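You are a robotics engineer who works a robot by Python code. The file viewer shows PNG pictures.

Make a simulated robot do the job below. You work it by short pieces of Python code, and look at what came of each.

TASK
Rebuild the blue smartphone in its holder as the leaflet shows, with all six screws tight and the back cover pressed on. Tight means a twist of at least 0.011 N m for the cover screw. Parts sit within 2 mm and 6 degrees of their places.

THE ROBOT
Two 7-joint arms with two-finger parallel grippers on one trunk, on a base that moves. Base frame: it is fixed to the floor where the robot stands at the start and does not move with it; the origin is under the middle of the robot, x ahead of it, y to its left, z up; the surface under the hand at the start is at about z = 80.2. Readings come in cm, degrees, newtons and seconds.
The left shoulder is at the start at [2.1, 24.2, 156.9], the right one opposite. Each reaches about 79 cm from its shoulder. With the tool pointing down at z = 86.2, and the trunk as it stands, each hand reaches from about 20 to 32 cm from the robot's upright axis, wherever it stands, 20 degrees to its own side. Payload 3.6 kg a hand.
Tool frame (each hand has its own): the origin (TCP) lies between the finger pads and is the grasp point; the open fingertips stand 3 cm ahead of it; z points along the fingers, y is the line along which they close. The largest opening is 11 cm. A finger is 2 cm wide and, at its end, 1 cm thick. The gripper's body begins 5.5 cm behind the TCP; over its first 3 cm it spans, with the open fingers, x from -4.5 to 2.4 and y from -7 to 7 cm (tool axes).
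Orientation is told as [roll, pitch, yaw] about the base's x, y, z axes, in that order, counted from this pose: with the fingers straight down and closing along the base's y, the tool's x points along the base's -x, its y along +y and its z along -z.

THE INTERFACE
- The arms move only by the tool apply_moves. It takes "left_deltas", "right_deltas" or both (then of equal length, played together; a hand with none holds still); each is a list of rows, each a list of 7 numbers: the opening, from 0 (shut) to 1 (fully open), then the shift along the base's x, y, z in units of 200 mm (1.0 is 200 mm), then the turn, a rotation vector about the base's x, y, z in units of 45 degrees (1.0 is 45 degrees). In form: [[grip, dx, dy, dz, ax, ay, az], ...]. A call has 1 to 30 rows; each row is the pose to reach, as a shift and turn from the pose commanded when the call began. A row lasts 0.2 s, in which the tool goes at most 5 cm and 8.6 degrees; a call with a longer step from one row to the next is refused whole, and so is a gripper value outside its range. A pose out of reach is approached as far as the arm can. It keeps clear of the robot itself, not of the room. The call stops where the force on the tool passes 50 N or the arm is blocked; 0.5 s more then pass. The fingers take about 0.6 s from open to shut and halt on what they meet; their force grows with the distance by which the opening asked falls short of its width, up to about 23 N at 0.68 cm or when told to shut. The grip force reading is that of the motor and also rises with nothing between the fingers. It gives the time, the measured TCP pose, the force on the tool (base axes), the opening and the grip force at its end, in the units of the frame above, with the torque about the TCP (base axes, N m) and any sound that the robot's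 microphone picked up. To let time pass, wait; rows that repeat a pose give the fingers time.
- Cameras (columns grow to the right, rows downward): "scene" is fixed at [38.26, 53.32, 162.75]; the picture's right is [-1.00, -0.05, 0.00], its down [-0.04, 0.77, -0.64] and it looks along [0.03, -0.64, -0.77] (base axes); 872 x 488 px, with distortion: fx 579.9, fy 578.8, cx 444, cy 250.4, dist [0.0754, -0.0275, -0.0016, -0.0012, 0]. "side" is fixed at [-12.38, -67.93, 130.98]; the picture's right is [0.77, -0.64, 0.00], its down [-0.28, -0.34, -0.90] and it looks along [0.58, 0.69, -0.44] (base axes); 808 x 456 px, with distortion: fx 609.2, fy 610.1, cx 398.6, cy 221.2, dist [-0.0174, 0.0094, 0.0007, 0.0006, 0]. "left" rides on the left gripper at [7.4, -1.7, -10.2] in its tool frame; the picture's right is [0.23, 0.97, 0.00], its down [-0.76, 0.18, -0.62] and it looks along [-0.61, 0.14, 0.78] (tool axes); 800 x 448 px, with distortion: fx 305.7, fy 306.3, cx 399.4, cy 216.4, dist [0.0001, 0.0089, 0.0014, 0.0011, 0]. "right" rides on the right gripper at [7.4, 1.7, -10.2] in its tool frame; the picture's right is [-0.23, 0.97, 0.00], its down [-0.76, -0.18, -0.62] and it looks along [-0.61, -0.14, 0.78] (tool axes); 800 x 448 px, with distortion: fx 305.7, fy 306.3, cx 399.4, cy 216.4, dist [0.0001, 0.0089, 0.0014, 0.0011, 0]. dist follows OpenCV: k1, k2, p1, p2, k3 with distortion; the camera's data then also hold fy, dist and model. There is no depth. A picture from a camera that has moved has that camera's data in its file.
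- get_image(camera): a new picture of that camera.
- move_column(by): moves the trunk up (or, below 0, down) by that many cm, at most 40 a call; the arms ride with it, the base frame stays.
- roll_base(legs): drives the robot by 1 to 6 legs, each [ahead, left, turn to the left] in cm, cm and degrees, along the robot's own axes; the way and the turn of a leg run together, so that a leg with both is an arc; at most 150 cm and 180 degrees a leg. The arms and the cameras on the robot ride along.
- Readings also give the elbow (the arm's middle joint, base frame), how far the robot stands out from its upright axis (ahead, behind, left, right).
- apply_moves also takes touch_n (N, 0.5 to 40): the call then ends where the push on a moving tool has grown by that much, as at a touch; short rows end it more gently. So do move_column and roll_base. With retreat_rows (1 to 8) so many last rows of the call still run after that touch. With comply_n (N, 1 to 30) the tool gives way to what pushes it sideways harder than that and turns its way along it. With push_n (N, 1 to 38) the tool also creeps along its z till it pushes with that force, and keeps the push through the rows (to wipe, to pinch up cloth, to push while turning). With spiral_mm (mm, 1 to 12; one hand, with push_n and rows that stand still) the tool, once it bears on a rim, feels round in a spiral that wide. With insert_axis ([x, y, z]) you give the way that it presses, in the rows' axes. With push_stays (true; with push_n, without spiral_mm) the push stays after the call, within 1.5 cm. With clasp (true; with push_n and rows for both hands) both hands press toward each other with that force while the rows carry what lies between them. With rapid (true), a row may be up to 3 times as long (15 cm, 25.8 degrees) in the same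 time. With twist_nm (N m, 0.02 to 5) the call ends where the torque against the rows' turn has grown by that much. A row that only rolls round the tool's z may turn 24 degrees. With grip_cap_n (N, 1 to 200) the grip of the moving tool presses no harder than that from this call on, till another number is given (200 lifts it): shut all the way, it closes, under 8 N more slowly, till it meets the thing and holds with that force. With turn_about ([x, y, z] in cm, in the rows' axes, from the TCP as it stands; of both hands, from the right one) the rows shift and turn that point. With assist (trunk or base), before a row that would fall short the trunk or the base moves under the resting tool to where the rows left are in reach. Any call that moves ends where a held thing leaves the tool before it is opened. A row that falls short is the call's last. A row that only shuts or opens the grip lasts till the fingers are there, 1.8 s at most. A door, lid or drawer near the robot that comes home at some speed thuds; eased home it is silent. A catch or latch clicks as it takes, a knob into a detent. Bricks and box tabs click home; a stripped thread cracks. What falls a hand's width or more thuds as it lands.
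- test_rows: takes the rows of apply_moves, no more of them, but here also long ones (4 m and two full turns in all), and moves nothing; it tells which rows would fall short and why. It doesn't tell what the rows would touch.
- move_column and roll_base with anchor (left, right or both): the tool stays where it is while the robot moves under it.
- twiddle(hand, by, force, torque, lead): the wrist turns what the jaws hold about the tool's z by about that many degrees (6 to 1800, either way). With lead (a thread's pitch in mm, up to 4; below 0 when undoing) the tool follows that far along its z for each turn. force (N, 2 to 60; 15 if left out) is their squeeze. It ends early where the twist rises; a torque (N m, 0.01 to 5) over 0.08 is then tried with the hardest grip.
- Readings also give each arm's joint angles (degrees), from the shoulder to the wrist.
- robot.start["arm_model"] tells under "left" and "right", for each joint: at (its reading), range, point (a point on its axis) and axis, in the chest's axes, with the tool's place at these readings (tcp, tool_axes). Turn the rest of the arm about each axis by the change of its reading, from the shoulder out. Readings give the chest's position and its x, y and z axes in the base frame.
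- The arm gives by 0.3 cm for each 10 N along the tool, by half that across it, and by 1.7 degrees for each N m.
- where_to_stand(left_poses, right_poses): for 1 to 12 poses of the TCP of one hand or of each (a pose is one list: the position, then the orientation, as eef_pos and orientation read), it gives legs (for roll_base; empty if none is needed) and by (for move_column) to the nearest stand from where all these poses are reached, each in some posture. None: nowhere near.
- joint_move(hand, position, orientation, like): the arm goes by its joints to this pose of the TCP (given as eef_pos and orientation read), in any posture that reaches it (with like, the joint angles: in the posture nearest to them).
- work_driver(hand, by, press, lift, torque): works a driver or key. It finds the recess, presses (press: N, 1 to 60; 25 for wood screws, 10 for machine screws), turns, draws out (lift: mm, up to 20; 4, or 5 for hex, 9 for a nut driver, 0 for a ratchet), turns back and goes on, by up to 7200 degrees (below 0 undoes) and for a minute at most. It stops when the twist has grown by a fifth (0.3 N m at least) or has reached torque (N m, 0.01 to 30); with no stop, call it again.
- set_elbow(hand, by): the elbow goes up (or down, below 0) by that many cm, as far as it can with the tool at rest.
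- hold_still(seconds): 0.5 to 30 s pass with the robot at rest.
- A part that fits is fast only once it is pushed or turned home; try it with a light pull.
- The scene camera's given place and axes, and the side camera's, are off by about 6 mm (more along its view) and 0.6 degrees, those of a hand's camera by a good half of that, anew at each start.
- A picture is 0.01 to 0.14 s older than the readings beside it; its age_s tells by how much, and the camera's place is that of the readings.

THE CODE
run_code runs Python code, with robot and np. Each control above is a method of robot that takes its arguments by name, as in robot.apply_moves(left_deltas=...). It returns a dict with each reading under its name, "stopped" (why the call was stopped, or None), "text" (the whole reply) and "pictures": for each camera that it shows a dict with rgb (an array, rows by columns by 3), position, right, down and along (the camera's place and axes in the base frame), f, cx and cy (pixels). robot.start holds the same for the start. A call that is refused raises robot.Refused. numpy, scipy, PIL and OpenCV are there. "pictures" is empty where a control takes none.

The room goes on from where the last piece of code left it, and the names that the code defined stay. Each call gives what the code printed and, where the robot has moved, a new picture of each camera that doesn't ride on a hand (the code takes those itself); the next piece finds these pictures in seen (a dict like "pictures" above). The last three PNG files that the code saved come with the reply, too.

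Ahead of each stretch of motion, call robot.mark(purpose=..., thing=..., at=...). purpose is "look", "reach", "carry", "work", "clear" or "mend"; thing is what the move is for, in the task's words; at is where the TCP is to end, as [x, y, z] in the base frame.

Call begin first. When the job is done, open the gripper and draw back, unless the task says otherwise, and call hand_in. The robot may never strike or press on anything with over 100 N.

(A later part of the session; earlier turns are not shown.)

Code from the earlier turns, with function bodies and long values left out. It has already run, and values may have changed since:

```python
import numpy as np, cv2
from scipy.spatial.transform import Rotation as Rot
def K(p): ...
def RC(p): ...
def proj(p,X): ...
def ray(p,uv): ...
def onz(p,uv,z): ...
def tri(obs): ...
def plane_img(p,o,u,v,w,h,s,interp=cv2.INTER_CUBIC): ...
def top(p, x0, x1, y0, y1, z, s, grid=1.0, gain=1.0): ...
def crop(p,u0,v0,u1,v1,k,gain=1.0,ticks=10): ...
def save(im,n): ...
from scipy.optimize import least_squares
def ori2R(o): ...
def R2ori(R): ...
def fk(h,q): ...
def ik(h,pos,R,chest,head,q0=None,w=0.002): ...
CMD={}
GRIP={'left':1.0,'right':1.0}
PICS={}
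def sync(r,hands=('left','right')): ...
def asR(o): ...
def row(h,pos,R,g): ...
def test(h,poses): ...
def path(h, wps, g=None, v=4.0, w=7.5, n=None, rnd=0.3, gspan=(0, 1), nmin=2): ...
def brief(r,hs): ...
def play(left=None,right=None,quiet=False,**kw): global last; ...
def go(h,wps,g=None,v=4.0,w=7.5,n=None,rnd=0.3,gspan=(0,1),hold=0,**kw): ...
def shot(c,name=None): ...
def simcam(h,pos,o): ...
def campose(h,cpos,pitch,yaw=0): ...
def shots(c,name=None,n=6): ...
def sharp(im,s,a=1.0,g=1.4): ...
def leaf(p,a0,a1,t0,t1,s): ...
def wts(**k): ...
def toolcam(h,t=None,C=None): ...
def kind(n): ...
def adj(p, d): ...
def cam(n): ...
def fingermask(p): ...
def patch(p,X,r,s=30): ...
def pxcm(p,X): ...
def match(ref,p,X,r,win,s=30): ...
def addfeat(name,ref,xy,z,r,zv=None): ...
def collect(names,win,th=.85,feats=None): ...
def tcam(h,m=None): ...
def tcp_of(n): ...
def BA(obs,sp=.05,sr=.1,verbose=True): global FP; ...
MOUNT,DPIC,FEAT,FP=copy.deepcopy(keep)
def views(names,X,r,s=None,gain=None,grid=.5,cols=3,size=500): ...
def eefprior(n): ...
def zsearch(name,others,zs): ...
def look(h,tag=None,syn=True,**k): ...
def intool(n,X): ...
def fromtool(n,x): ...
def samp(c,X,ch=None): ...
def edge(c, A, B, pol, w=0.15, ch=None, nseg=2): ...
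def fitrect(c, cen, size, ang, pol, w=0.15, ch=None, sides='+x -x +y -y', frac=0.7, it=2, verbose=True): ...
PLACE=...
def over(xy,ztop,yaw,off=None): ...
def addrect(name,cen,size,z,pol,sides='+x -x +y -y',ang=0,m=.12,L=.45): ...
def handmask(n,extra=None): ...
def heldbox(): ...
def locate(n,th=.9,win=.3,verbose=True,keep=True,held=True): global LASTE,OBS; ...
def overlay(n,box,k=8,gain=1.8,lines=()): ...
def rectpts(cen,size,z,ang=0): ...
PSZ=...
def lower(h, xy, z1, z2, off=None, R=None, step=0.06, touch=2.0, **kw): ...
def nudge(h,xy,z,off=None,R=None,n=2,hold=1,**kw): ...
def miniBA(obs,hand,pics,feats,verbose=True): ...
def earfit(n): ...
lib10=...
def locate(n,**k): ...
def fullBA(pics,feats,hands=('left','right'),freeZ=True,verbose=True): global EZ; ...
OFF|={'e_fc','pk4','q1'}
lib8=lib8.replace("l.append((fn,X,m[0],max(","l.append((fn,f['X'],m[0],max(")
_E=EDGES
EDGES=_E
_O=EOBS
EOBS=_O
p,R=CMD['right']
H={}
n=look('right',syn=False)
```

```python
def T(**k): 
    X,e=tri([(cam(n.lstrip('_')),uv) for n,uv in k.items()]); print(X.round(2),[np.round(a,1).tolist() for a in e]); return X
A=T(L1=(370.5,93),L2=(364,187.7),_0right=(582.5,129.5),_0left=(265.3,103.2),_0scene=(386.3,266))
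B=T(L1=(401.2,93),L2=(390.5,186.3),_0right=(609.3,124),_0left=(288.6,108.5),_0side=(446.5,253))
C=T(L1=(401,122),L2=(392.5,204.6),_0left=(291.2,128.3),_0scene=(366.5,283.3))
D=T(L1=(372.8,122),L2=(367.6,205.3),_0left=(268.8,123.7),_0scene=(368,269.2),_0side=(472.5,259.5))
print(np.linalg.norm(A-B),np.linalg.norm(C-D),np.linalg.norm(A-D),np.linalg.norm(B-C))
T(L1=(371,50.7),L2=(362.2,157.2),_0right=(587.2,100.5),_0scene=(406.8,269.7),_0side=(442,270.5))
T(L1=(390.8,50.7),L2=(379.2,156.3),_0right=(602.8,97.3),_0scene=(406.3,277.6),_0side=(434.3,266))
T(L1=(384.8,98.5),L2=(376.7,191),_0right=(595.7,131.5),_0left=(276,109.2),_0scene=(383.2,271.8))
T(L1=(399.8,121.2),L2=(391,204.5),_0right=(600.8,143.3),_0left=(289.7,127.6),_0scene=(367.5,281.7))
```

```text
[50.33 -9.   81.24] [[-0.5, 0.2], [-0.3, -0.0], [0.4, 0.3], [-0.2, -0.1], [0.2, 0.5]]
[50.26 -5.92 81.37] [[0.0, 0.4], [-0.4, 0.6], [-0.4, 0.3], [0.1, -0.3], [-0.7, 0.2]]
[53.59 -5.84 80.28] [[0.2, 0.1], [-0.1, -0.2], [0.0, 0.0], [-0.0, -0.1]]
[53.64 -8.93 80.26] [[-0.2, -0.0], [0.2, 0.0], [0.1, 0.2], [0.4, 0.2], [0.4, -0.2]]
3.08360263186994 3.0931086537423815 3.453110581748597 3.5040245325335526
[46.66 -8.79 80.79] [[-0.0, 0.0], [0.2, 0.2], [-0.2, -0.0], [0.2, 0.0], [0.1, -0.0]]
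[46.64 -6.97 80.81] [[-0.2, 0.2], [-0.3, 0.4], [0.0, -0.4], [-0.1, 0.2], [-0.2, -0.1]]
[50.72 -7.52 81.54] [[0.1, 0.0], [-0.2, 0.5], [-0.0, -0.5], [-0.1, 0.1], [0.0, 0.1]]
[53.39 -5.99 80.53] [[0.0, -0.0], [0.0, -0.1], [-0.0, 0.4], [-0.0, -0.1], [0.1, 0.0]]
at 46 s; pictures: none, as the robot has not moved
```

```python
ex=((D-A)+(C-B)); ex/=np.linalg.norm(ex); print(np.degrees(np.arcsin(-ex[2])),np.degrees(np.arctan2(ex[1],ex[0])))
MBc=(A+B+C+D)/4; print(MBc)
Rb=ori2R([0,17.3,1.2]); q=MBc-Rb@np.array([0,0,2.86])
p,R=CMD['right']; CMD['right']=(p+[-.03,0,.03],R)
wr=[(p+[-.08,0,3],R),((35,-9,92),70),((30,-24,93),35),((32,-36,93),10)]
wl=[((51,8,90.5),[0,5,-15]),(q-Rb[:,2]*3,Rb)]
print(test('right',wr)); print(test('left',wl+[(q,Rb)]))
robot.mark(purpose='reach',thing='main board',at=list(q))
pr=path('right',wr,g=0.3,gspan=(.25,1)); pl=path('left',wl,g=0.35); pl=[CMD['left']+(GRIP['left'],)]*max(0,len(pr)-len(pl))+pl
print(robot.test_rows(left_deltas=[row('left',*x) for x in pl],right_deltas=[row('right',*x) for x in pr])['text'],len(pl),len(pr))
play(left=pl+[pl[-1]],right=pr)
n=look('left')
save(crop(PICS[n],250,20,650,260,4,gain=1.6,ticks=20),'a.png')
PICS['S3']=shots('scene','S3',4); PICS['D3']=shots('side','D3',4)
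save(views(['S3','D3'],(36.8,2.3,82.25),2),'b.png')
```

```text
17.344501213434075 1.3228526086410488
[51.95230842 -7.42037904 80.7895874 ]
every row is in reach
every row is in reach
every row is in reach 15 15
  left t 49.0 pos [53.69, -7.35, 86.46] ori [0.1, 17.3, 1.2] F [-0.3, -0.4, -0.8] gap 3.83 gF 0.0 q [48, 6, -48, 68, 99, -134, 106]
  right t 49.0 pos [32.06, -36.11, 93.1] ori [0.2, 0.3, 10.2] F [0.4, 0.0, 0.1] gap 3.32 gF 0.0 q [10, 39, -19, 134, 154, 160, 131]
  >> left joints allow a turn about the tool's z of: [280.0, -70.0]
  >> right joints allow a turn about the tool's z of: [40.0, -310.0]
L_19 TCP [53.618 -7.295 86.426] [0.06, 17.34, 1.12] read [53.69 -7.35 86.46] cmd [53.69 -7.38 86.38] feat 9  med 0.15 max 0.34
at 49 s; pictures: scene, side, a.png, b.png
```

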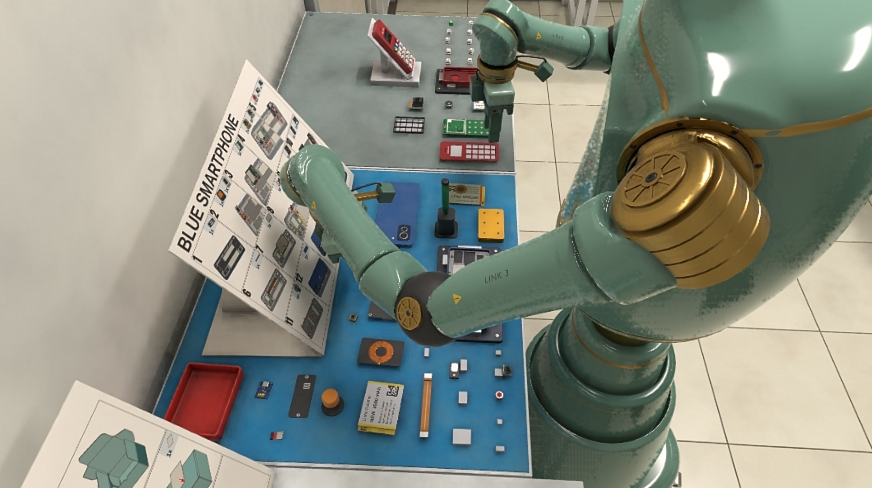

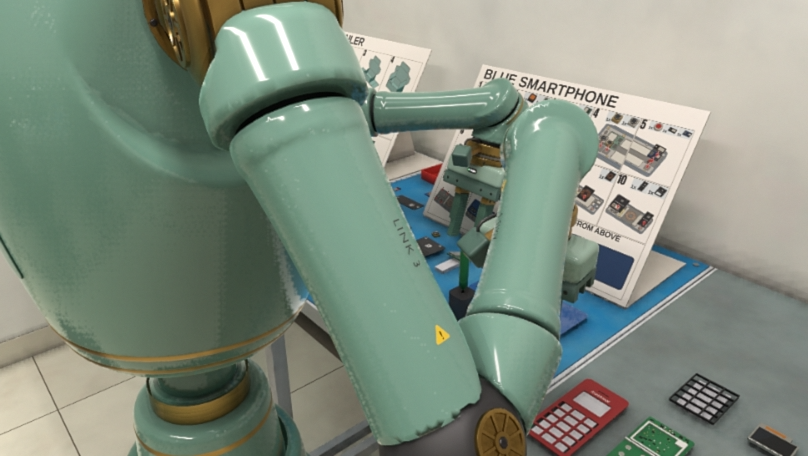

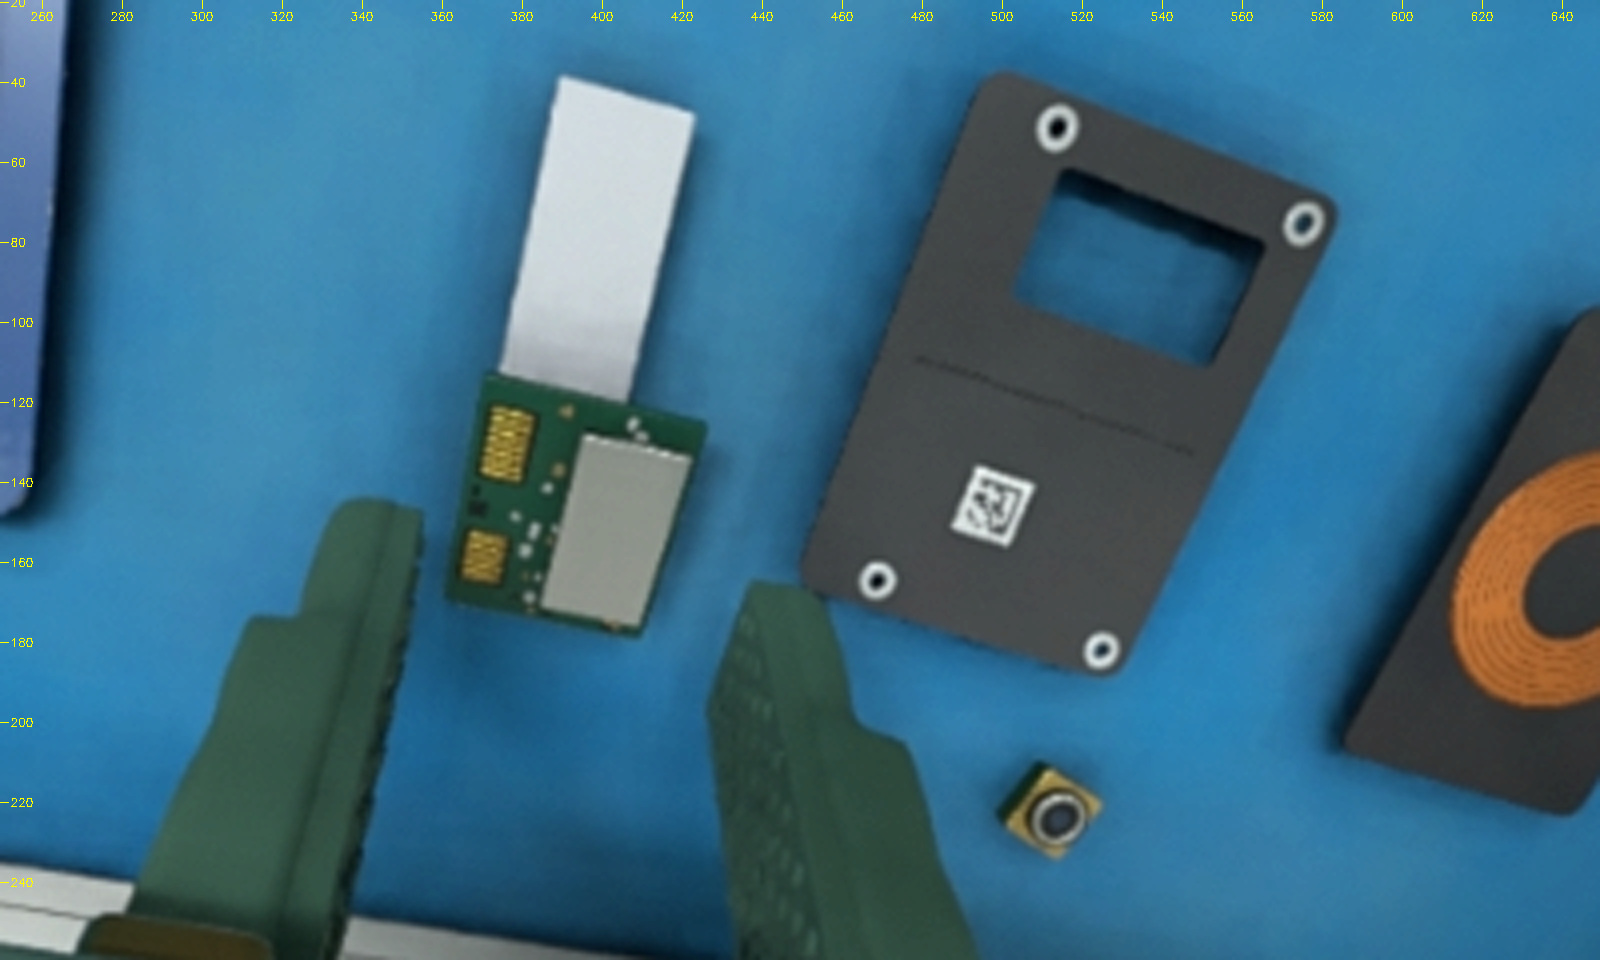

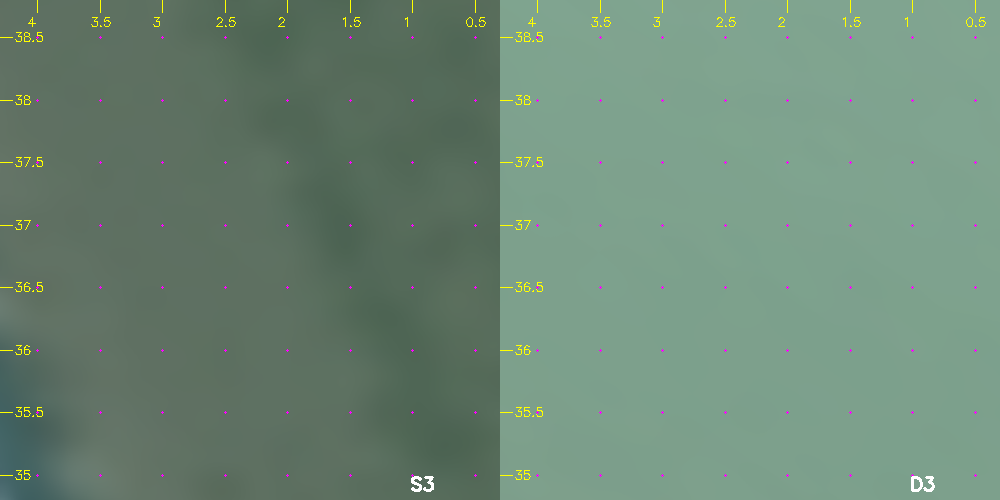

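```python
pk={'A':dict(L1=(370.5,93),L2=(364,187.7),_0right=(582.5,129.5),_0left=(265.3,103.2),_0scene=(386.3,266),L_19=(371,112)),
'B':dict(L1=(401.2,93),L2=(390.5,186.3),_0right=(609.3,124),_0left=(288.6,108.5),_0side=(446.5,253),L_19=(426.7,125)),
'C':dict(L1=(401,122),L2=(392.5,204.6),_0left=(291.2,128.3),_0scene=(366.5,283.3),L_19=(409.5,179)),
'D':dict(L1=(372.8,122),L2=(367.6,205.3),_0left=(268.8,123.7),_0scene=(368,269.2),_0side=(472.5,259.5),L_19=(360.3,169.5)),
'a':dict(L1=(384.8,98.5),L2=(376.7,191),_0right=(595.7,131.5),_0left=(276,109.2),_0scene=(383.2,271.8),L_19=(395.3,128.5)),
'b':dict(L1=(400,98.5),L2=(389.3,190.5),_0right=(607,128.8),_0left=(287.2,111.8),L_19=(422.3,134)),
'c':dict(L1=(399.8,121.2),L2=(391,204.5),_0right=(600.8,143.3),_0left=(289.7,127.6),_0scene=(367.5,281.7),L_19=(408.5,175.8)),
'd':dict(L1=(385,121.2),_0right=(588.8,145.8),_0left=(278,125),L_19=(384.5,171))}
def mbpts(x):
    R=Rot.from_euler('xyz',x[3:6],degrees=True).as_matrix(); L,W,x0,x1,y0,y1,h=x[6:]
    P_=dict(A=(-L/2,-W/2,0),B=(-L/2,W/2,0),C=(L/2,W/2,0),D=(L/2,-W/2,0),a=(x0,y0,h),b=(x0,y1,h),c=(x1,y1,h),d=(x1,y0,h))
    return {k:x[:3]+R@np.array(v) for k,v in P_.items()}
cs={n:cam(n) for n in ('L1','L2','0right','0left','0scene','0side','L_19')}
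def f(x):
    Q=mbpts(x); return np.concatenate([proj(cs[n.lstrip('_')],Q[k])-uv for k in pk for n,uv in pk[k].items()])
s=least_squares(f,np.r_[MBc,0,17.3,1.3,3.5,3.05,-1.4,1.45,0,1.4,.27]); print(s.x.round(3),np.std(s.fun)); MB=s.x; print({k:v.round(2) for k,v in mbpts(MB).items()})
Rm=Rot.from_euler('xyz',MB[3:6],degrees=True).as_matrix()
im=plane_img(cam('L_19'),MB[:3]+Rm@[2.2,2,0],-Rm[:,1],-Rm[:,0],4,4.4,200); im=np.clip(im*1.8,0,255).astype(np.uint8).copy()
for a in np.arange(0,4.01,.5):
    for b in np.arange(.2,4.4,.5): cv2.circle(im,(int(a*200),int(b*200)),2,(255,0,255),-1)
save(im,'a.png')
```

```text
[51.956 -7.402 80.782 -0.24  18.308  0.634  3.563  3.068 -1.335  1.418
 -0.114  1.385  0.256] 0.3268535556983838
{'A': array([50.28, -8.95, 81.35]), 'B': array([50.25, -5.89, 81.34]), 'C': array([53.63, -5.85, 80.22]), 'D': array([53.67, -8.92, 80.23]), 'a': array([50.77, -7.53, 81.44]), 'b': array([50.75, -6.03, 81.44]), 'c': array([53.37, -6.  , 80.57]), 'd': array([53.38, -7.5 , 80.58])}
at 49 s; pictures: a.png
```

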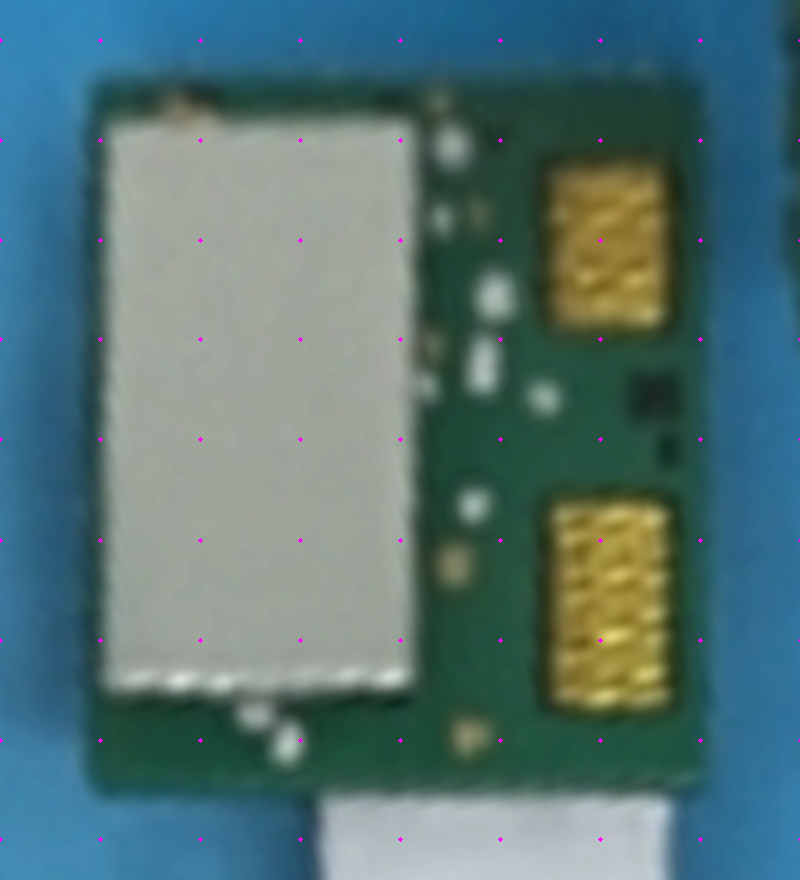

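```python
Rb=ori2R([0,17.8,0.8]); MBc=np.array([51.96,-7.40,80.82]); q=MBc-Rb@np.array([0,0,2.85])
go('left',[(q-Rb[:,2]*1.0,Rb),(q,Rb)],v=1.3,hold=2)
n=look('left'); print(intool(n,MBc))
Q=mbpts(MB)
save(overlay(n,(320,110,480,240),8,1.7,[([Q[k] for k in 'ABCD'],(255,0,0)),([Q[k] for k in 'abcd'],(255,0,0))]),'a.png')
```

```text
left t 50.5 pos [52.92, -7.38, 83.55] ori [0.1, 17.8, 0.8] F [-0.1, -1.0, -0.1] gap 3.83 gF 0.1 q [46, 5, -48, 65, 93, -129, 100]
  >> left_mean force: [0.46, 0.09, -0.03]
  >> right_mean force: [-0.62, -0.38, -0.37]
  >> left joints allow a turn about the tool's z of: [270.0, -70.0]
L_20 TCP [52.878 -7.37  83.553] [0.14, 17.87, 0.69] read [52.92 -7.38 83.55] cmd [52.83 -7.39 83.53] feat 6  med 0.26 max 0.49
[ 0.03522031 -0.02583507  2.88257325]
at 51 s; pictures: scene, side, a.png
```

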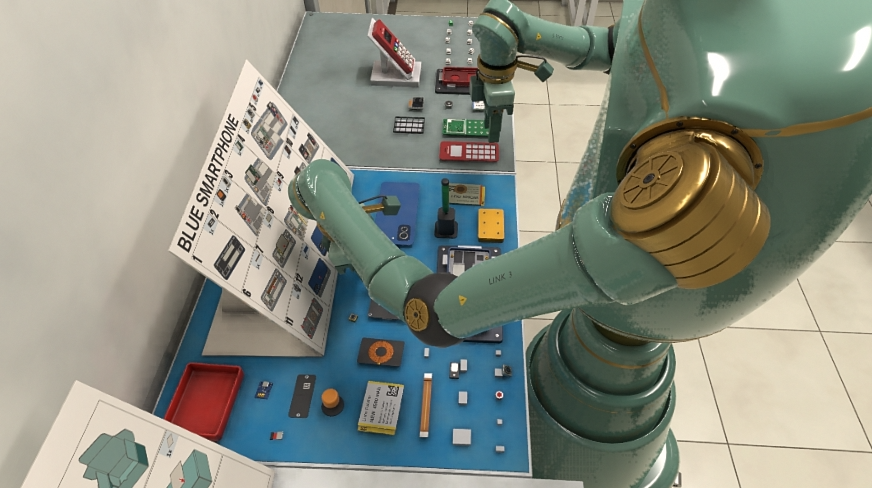

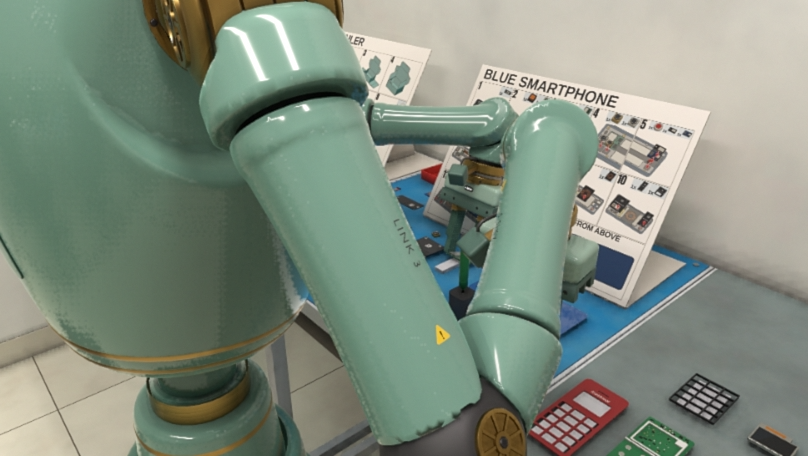

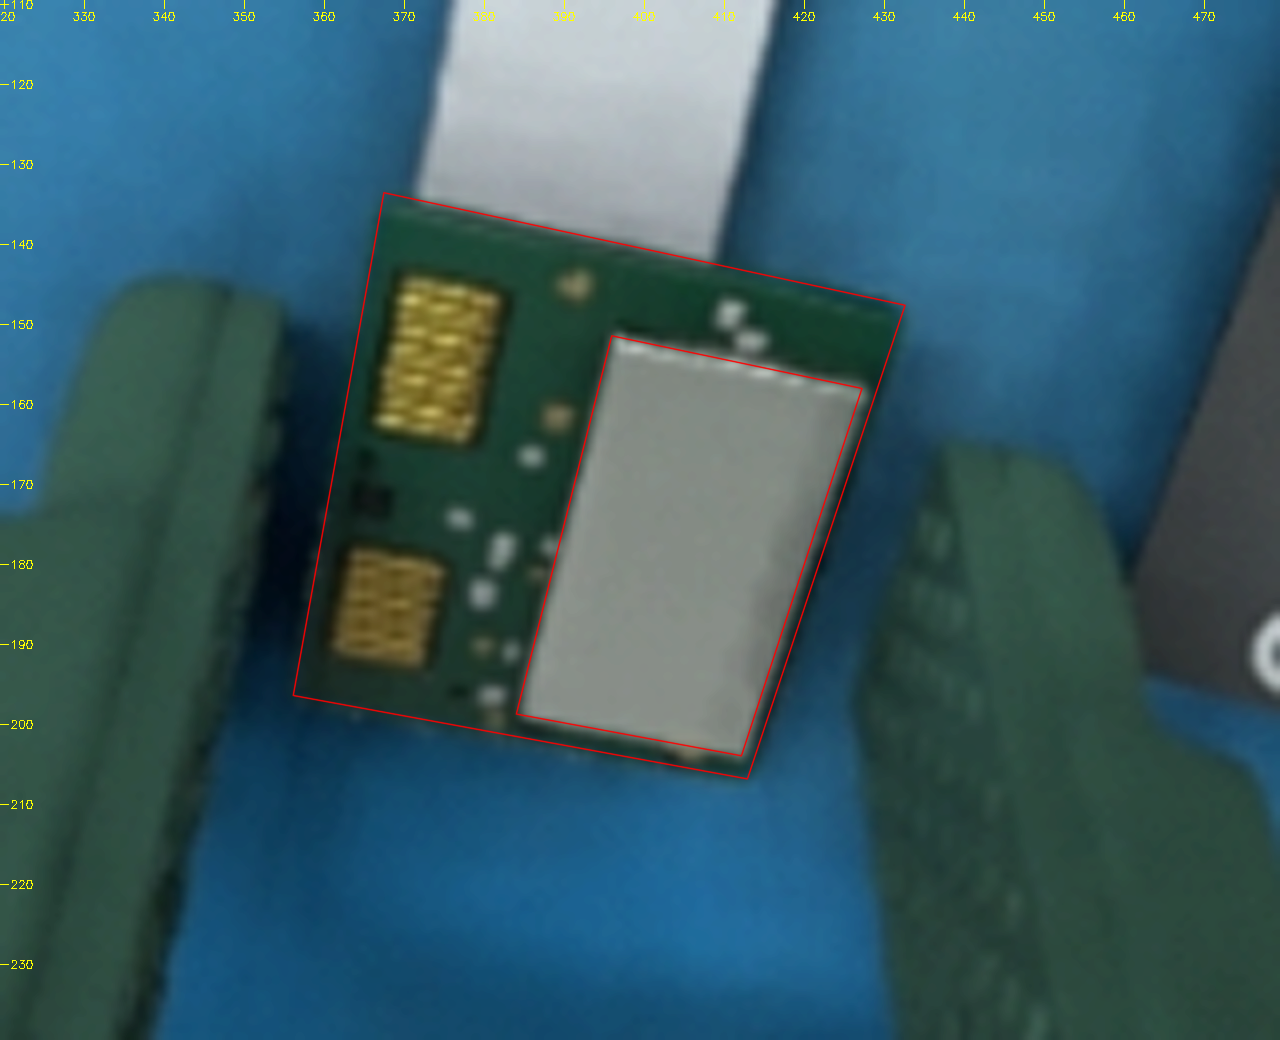

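```python
p,R=CMD['left']; q=p+R@np.array([0,-.02,.06])
play(left=[(q,R,GRIP['left']),(q,R,0.0),(q,R,0.0)],grip_cap_n=8)
H=dict(hand='left',top=np.array([.035,0,2.82]),h=.1,size=(3.55,3.05))
n=look('left'); print(intool(n,MBc))
save(overlay(n,(320,110,480,240),8,1.7,[([Q[k] for k in 'ABCD'],(255,0,0)),([Q[k] for k in 'abcd'],(255,0,0))]),'a.png')
```

```text
left t 52.0 pos [52.84, -7.45, 83.41] ori [0.2, 17.9, 0.8] F [-0.2, 0.2, -0.2] gap 3.06 gF 7.0 q [46, 5, -48, 64, 92, -129, 100]
  >> left_mean force: [0.29, 0.36, 0.35]
  >> right_mean force: [0.1, 0.07, 0.35]
  >> left joints allow a turn about the tool's z of: [270.0, -70.0]
L_21 TCP [52.876 -7.422 83.467] [0.21, 17.9, 0.74] read [52.84 -7.45 83.41] cmd [52.86 -7.39 83.5 ] feat 6  med 0.34 max 0.51
[0.05789985 0.02298378 2.80086716]
at 52 s; pictures: scene, side, a.png
```

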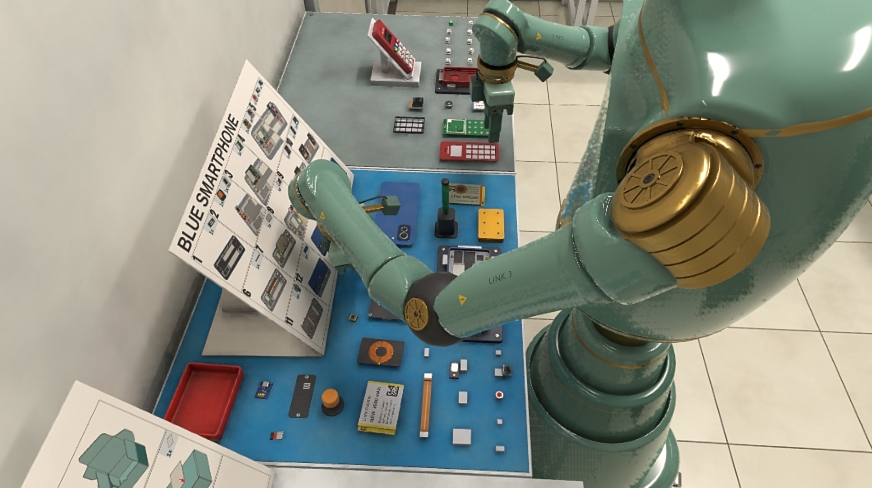

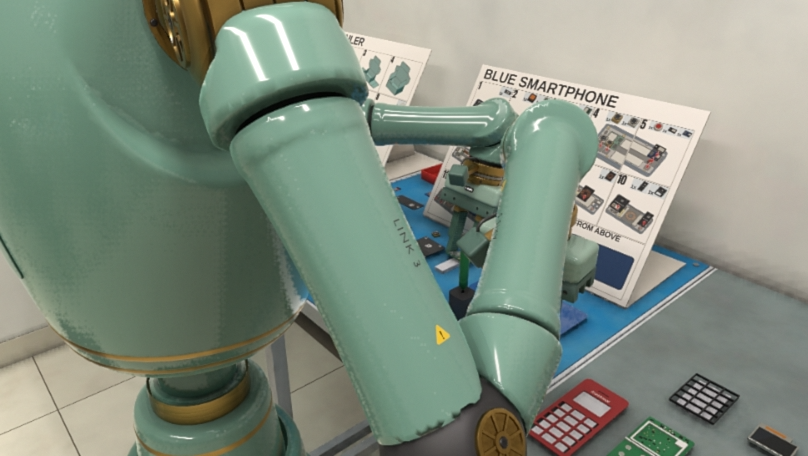

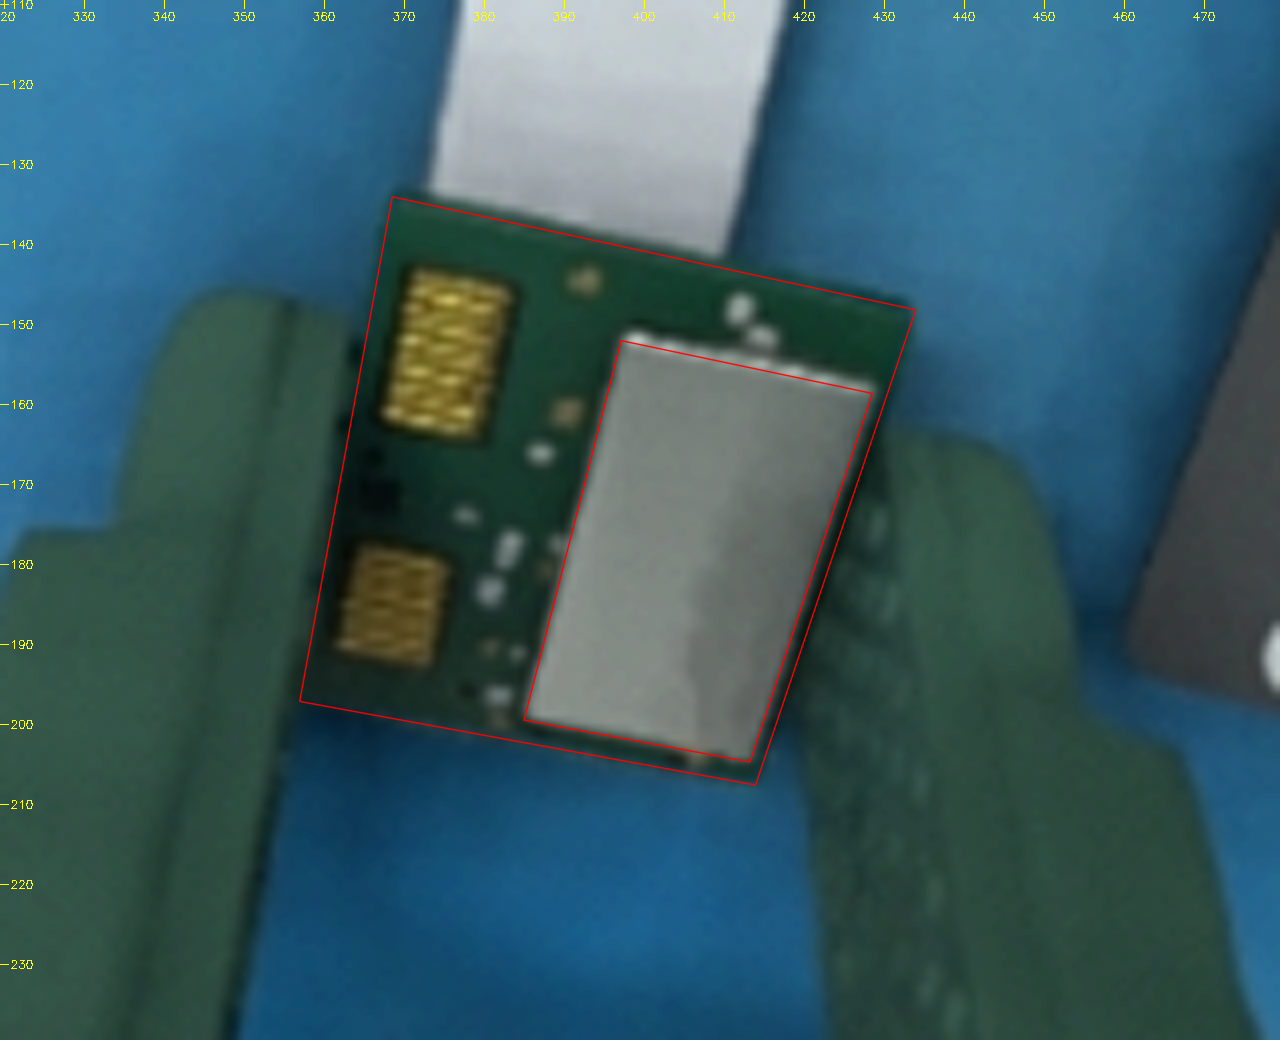

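```python
for m in ('L3','L4','R_14','L2'):
    e=edge(cam(m),[38.3,-1.56,82.06],[36.7,-1.56,82.06],1,.1); print(m,[round(a[0][1],3) for a in e],end=' '); 
    e=edge(cam(m),[35.0,1.58,82.06],[36.3,1.58,82.06],1,.1); print([round(a[0][1],3) for a in e])
p,R=CMD['left']
tg=over((36.663,0.01),82.06+1.2,0)
w=[(p-R[:,2]*3.2,R),((42,-3,88),[0,4,0]),(tg[0]+[0,0,1.2],0),tg]
print(test('left',w))
robot.mark(purpose='carry',thing='main board',at=[36.72,0.01,85.33])
go('left',w,v=3,hold=2)
OFF|={'e_ear'}
n=look('left')
save(overlay(n,(290,70,510,240),7,1.7,[(rectpts(PLACE[k],PSZ[k],82.06),(255,0,0)) for k in ('c1','ear','mb','fc')]),'a.png')
```

```text
L3 [np.float64(-1.574), np.float64(-1.57)] [np.float64(1.583), np.float64(1.581)]
L4 [np.float64(-1.541), np.float64(-1.54)] [np.float64(1.592), np.float64(1.589)]
R_14 [np.float64(-1.573), np.float64(-1.574)] [np.float64(1.579), np.float64(1.582)]
L2 [np.float64(-1.555), np.float64(-1.564)] [np.float64(1.583), np.float64(1.588)]
every row is in reach
  left t 54.7 pos [36.7, -0.06, 86.2] ori [0.0, 0.0, -0.1] F [-0.1, -0.6, -1.0] gap 3.06 gF 7.0 q [25, 27, -61, 124, 84, -137, 134]
  >> left_mean force: [0.08, 0.04, -0.38]
  >> right_mean force: [-0.33, -0.09, -0.27]
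  >> left joints allow a turn about the tool's z of: [310.0, -60.0]
L_22 TCP [36.669 -0.147 85.99 ] [0.1, 0.06, -0.03] read [36.7  -0.06 86.2 ] cmd [36.7   0.01 86.08] feat 16  med 1.86 max 3.78 | edges 52 med 0.31 max 1.72
at 55 s; pictures: scene, side, a.png
```

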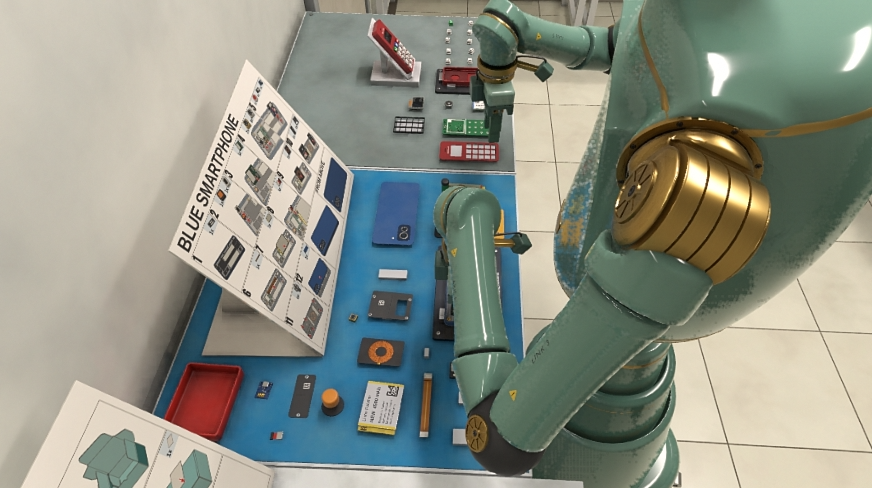

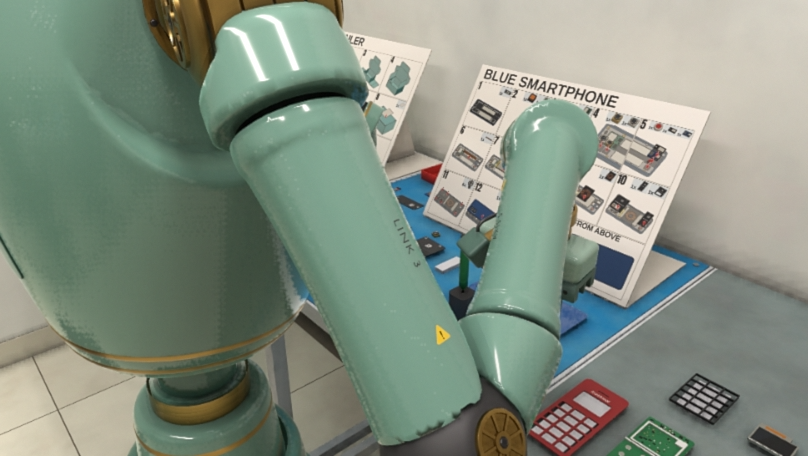

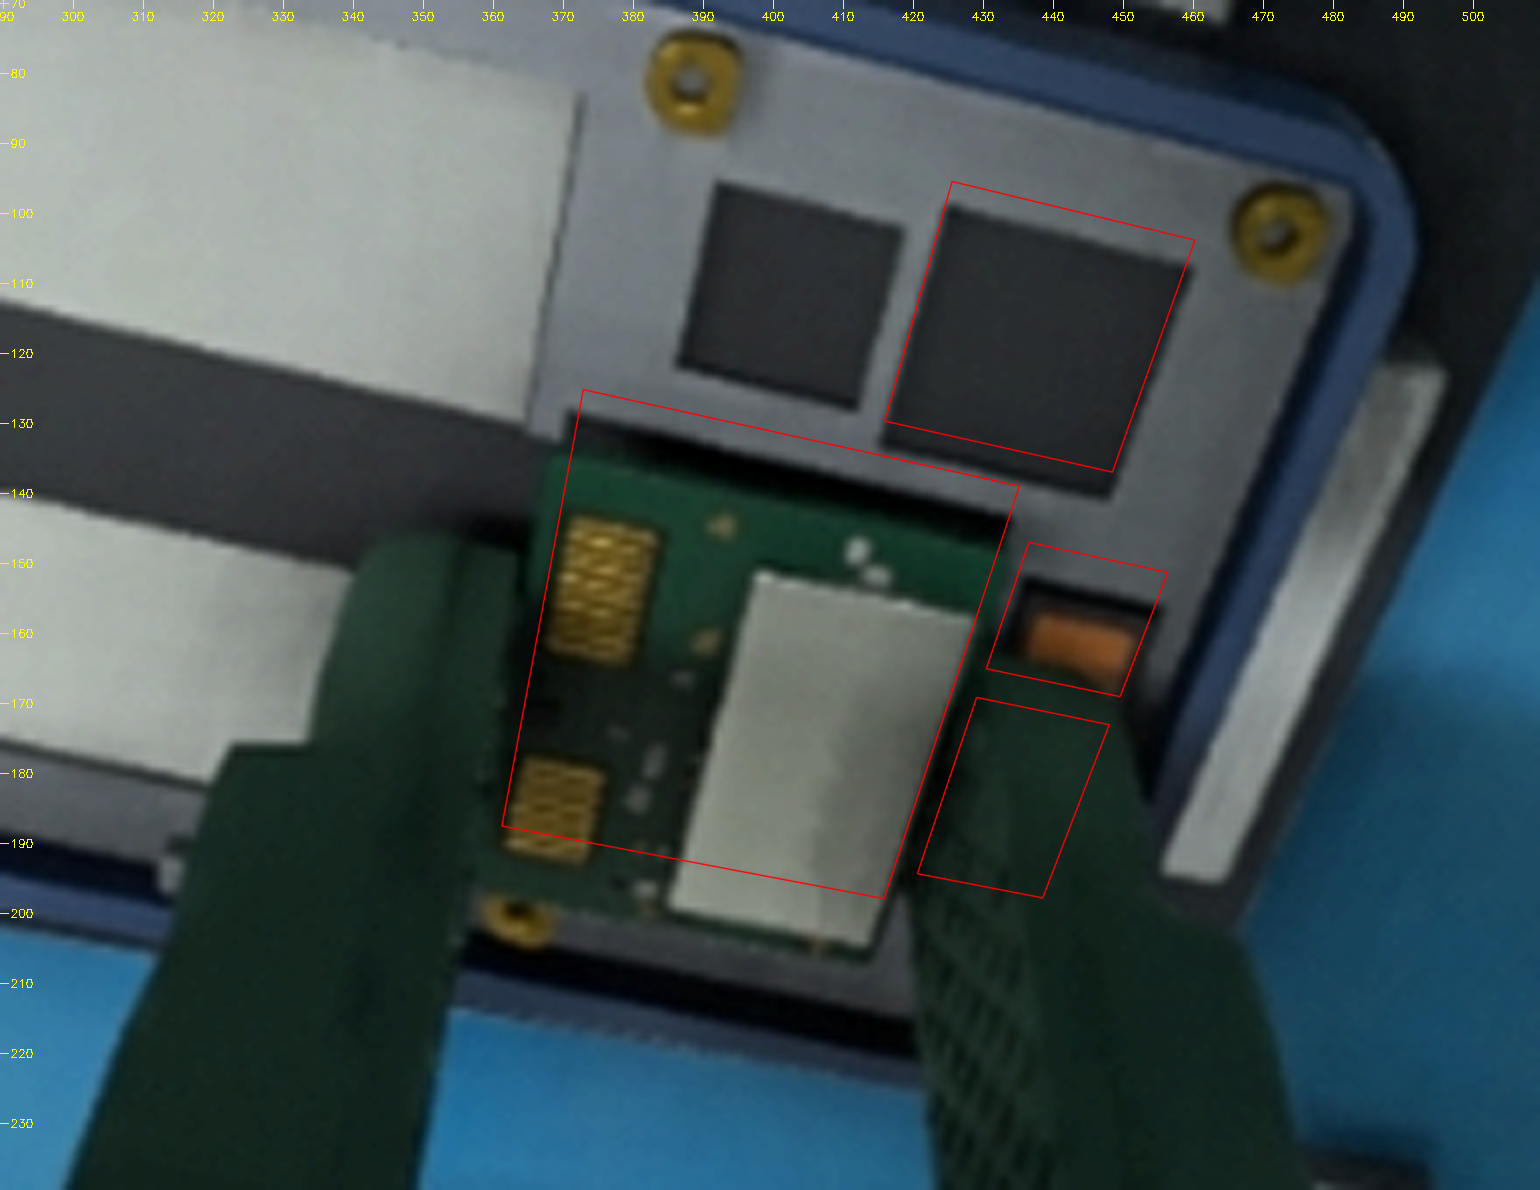

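```python
print([(a[0],np.round(proj(cam(n),a[1])-a[2],1).tolist()) for a in LASTE[0]])
lib11=r'''
FC=np.array([35.68,-4.85,0.]); FRAME=np.zeros(3); FRAMES={}
def W(X,F=None):
    # frame coordinates (as first mapped) -> base
    F=FRAME if F is None else F; X=np.asarray(X,float)
    if X.shape[-1]==2: return W(np.concatenate([X,np.zeros(X.shape[:-1]+(1,))],-1),F)[...,:2]
    a=np.radians(F[2]); R=np.array([[np.cos(a),-np.sin(a),0],[np.sin(a),np.cos(a),0],[0,0,1]])
    return (X-FC)@R.T+FC+[F[0],F[1],0]
def Wi(X,F=None):
    F=FRAME if F is None else F; X=np.asarray(X,float); a=np.radians(F[2]); R=np.array([[np.cos(a),-np.sin(a),0],[np.sin(a),np.cos(a),0],[0,0,1]])
    return (X-FC-[F[0],F[1],0])@R+FC
def isframe(fn): return FEAT[fn].get('frame',fn[:2]=='pk' or (fn[0] in 'qb' and fn[1:].isdigit()))
def shifted(c,F):
    # the camera as it stands in frame coordinates
    a=np.radians(F[2]); R=np.array([[np.cos(a),-np.sin(a),0],[np.sin(a),np.cos(a),0],[0,0,1]]); q=dict(c); M=RC(c)@R
    q.update(position=Wi(c['position'],F),right=M[0],down=M[1],along=M[2],M=M); return q
def fcam(n): return shifted(cam(n),FRAMES.get(n,np.zeros(3)))
def locate(n,th=.88,win=.35,verbose=True,keep=False,held=True,sf=.05,setframe=True):
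    global LASTE,FRAME
    h=kind(n); pr=eefprior(n)/2; DPIC[n]=pr.copy(); F0=FRAME.copy(); F=F0.copy(); mask=handmask(n,heldbox() if held and H.get('hand','left')==h else None); HH,WW=mask.shape
    def free(c,X):
        uv=np.round(np.clip(np.nan_to_num(proj(c,X)),-1e4,1e4)).astype(int)
        return (uv[:,0].min()>2 and uv[:,0].max()<WW-3 and uv[:,1].min()>2 and uv[:,1].max()<HH-3) and not mask[uv[:,1],uv[:,0]].any()
    for it in range(4):
        c=cam(n); cf=shifted(c,F); E=[]
        if it in(0,2):
            l=[]
            for fn,f in FEAT.items():
                if fn in OFF or f['ref']==n: continue
                fr=isframe(fn); ref=fcam(f['ref']) if fr else cam(f['ref']); cc=cf if fr else c; X=onz(ref,f['uv'],f['X'][2]); r=f['r']*.85
                if not free(cc,X+np.array([[a*r,b*r,0] for a in(-1,0,1) for b in(-1,0,1)])) or pxcm(cc,X)<7: continue
                m=match(ref,cc,X,f['r'],win if it==0 else .2)
                if m and m[1]>th: l.append((fn,f['X'],m[0],max(.14,.14*pxcm(cc,X)/pxcm(ref,X))*1.5*(1+(1-m[1])*10),fr))
        if it>0:
            for en,segs in EDGES.items():
                if en in OFF: continue
                for A,B,pol in segs:
                    d=(B-A)/np.linalg.norm(B-A); nn=np.array([-d[1],d[0],0])
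                    if not free(cf,np.array([A+nn*.1,A-nn*.1,B+nn*.1,B-nn*.1,(A+B)/2])) or pxcm(cf,A)<10: continue
                    P_,g=edge(cf,A,B,pol,.14 if it==1 else .07,None,1)[0]
                    if g>.5:
                        uv=proj(cf,[A,B]); t=(uv[1]-uv[0]); t/=np.linalg.norm(t); E.append((en,(A+B)/2,proj(cf,P_),np.array([-t[1],t[0]])))
        if not l and not E: continue
        X=np.array([a[1] for a in l]).reshape(-1,3); U=np.array([a[2] for a in l]).reshape(-1,2); sg=np.array([a[3] for a in l]).reshape(-1,1); fr=np.array([a[4] for a in l],bool).reshape(-1,1)
        XE=np.array([a[1] for a in E]).reshape(-1,3); UE=np.array([a[2] for a in E]).reshape(-1,2); NE=np.array([a[3] for a in E]).reshape(-1,2)
        def err(d):
            c=adj(PICS[n],MOUNT[h]+d[:6]); return proj(c,np.where(fr,W(X,d[6:]),X))-U,((proj(c,W(XE,d[6:]))-UE)*NE).sum(1)
        def res(d,k):
            e,e2=err(d); e=e/sg; e2=e2/.2; a=np.linalg.norm(e,axis=1,keepdims=True)/k; b=e2/k
            return np.r_[(e*np.sqrt(np.log1p(a*a/2)*2/(a*a+1e-9))).ravel(),e2*np.sqrt(np.log1p(b*b/2)*2/(b*b+1e-9)),(d[:6]-pr)/([.05]*3+[.06]*3),(d[6:]-F0)/[sf,sf,sf*5]]
        x=np.r_[DPIC[n],F]
        for k in ((8,1) if it<2 else (1,)): x=least_squares(res,x,args=(k,)).x
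        DPIC[n]=x[:6]; F=x[6:]
    p,R=tcp_of(n); txt=''; FRAMES[n]=F
    if l or E:
        e,e2=err(x); e=np.linalg.norm(e,axis=1); e2=abs(e2); nf=int(fr.sum())
        if len(e): txt+='feat %d+%d med %.2f max %.2f'%(len(l)-nf,nf,np.median(e),e.max())
        if len(e2): txt+=' | edges %d med %.2f'%(len(E),np.median(e2))
        if nf+len(E)>=5:
            txt+=' | frame '+str(F.round(3))
            if setframe: FRAME=F.copy()
    LASTE=(l,E)
    if verbose: print(n,'TCP',p.round(3),np.round(R2ori(R),2).tolist(),'read',PICS[n]['eef'][0],'cmd',PICS[n]['cmd'][0].round(2),txt)
    return p,R
'''
open('lib11.py','w').write(lib11); exec(lib11)
PLACE['mb']=(36.663,0.008); PSZ['mb']=(3.645,3.155)
Hk=H; H={}
for m in ('R_15','R_16','R_17','R_18'):
    FRAME=np.zeros(3); D=DPIC[m].copy(); locate(m,sf=.2,setframe=False)
H=Hk
CMD['left']=locate(n,sf=.2)
print([(a[0],np.round(proj(fcam(n) if a[4] else cam(n),a[1])-a[2],1).tolist()) for a in LASTE[0]])
save(overlay(n,(290,70,510,240),7,1.7,[(W(rectpts(PLACE[k],PSZ[k],82.06)),(255,0,0)) for k in ('c1','ear','mb','fc')]),'a.png')
```

```text
[('ped2', [1.2, 1.7]), ('ped3', [0.9, 2.0]), ('spk', [1.4, 1.3]), ('fx1', [1.1, 1.4]), ('pk2', [1.2, -3.5]), ('pk3', [-0.0, -0.0]), ('pk5', [1.2, -0.6]), ('b3', [1.2, -0.4]), ('q8', [1.2, -0.3]), ('q10', [1.9, -1.0]), ('q11', [-0.3, 0.2]), ('q12', [-0.8, 0.5]), ('q13', [-0.2, -3.8]), ('c6', [1.0, 2.3]), ('c9', [-0.2, 1.8]), ('ped5', [1.4, 1.5])]
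R_15 TCP [37.308  1.676 85.662] [-0.24, -0.11, 90.04] read [37.26  1.7  85.84] cmd [37.35  1.74 85.66] feat 8+6 med 0.24 max 1.42 | edges 30 med 0.12 | frame [ 0.013 -0.011  0.171]
R_16 TCP [37.37   1.761 85.413] [-0.21, -0.22, 90.01] read [37.24  1.68 85.51] cmd [37.34  1.72 85.41] feat 8+6 med 0.23 max 1.67 | edges 31 med 0.08 | frame [-0.018 -0.028  0.034]
R_17 TCP [37.363  1.678 85.403] [-0.13, -0.29, 90.01] read [37.52  1.6  85.41] cmd [37.34  1.71 85.34] feat 8+7 med 0.30 max 1.46 | edges 30 med 0.06 | frame [ 0.02  -0.016  0.014]
R_18 TCP [37.26   1.702 85.395] [0.07, -0.22, 89.99] read [37.26  1.65 85.4 ] cmd [37.34  1.71 85.34] feat 8+5 med 0.28 max 1.37 | edges 28 med 0.09 | frame [ 0.033 -0.01  -0.105]
L_22 TCP [36.721 -0.046 86.017] [0.13, 0.04, -0.07] read [36.7  -0.06 86.2 ] cmd [36.7   0.01 86.08] feat 8+10 med 0.76 max 2.24 | edges 68 med 0.27 | frame [ 0.17   0.081 -1.003]
[('ped2', [0.2, 0.2]), ('ped3', [-0.1, 0.5]), ('spk', [0.2, -0.1]), ('fx1', [0.1, 0.2]), ('pk1', [-0.8, 0.1]), ('pk2', [0.3, 0.5]), ('pk3', [0.8, 0.3]), ('pk5', [0.6, -0.3]), ('hs3', [-0.3, -0.9]), ('b3', [-0.1, -0.7]), ('q8', [1.5, 0.4]), ('q10', [0.9, -0.8]), ('q11', [0.1, 0.1]), ('q12', [-1.5, 0.0]), ('q13', [-1.7, 1.1]), ('c6', [-0.7, 0.5]), ('c9', [-2.2, -0.4]), ('ped5', [0.2, -0.0])]
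at 55 s; pictures: a.png
```

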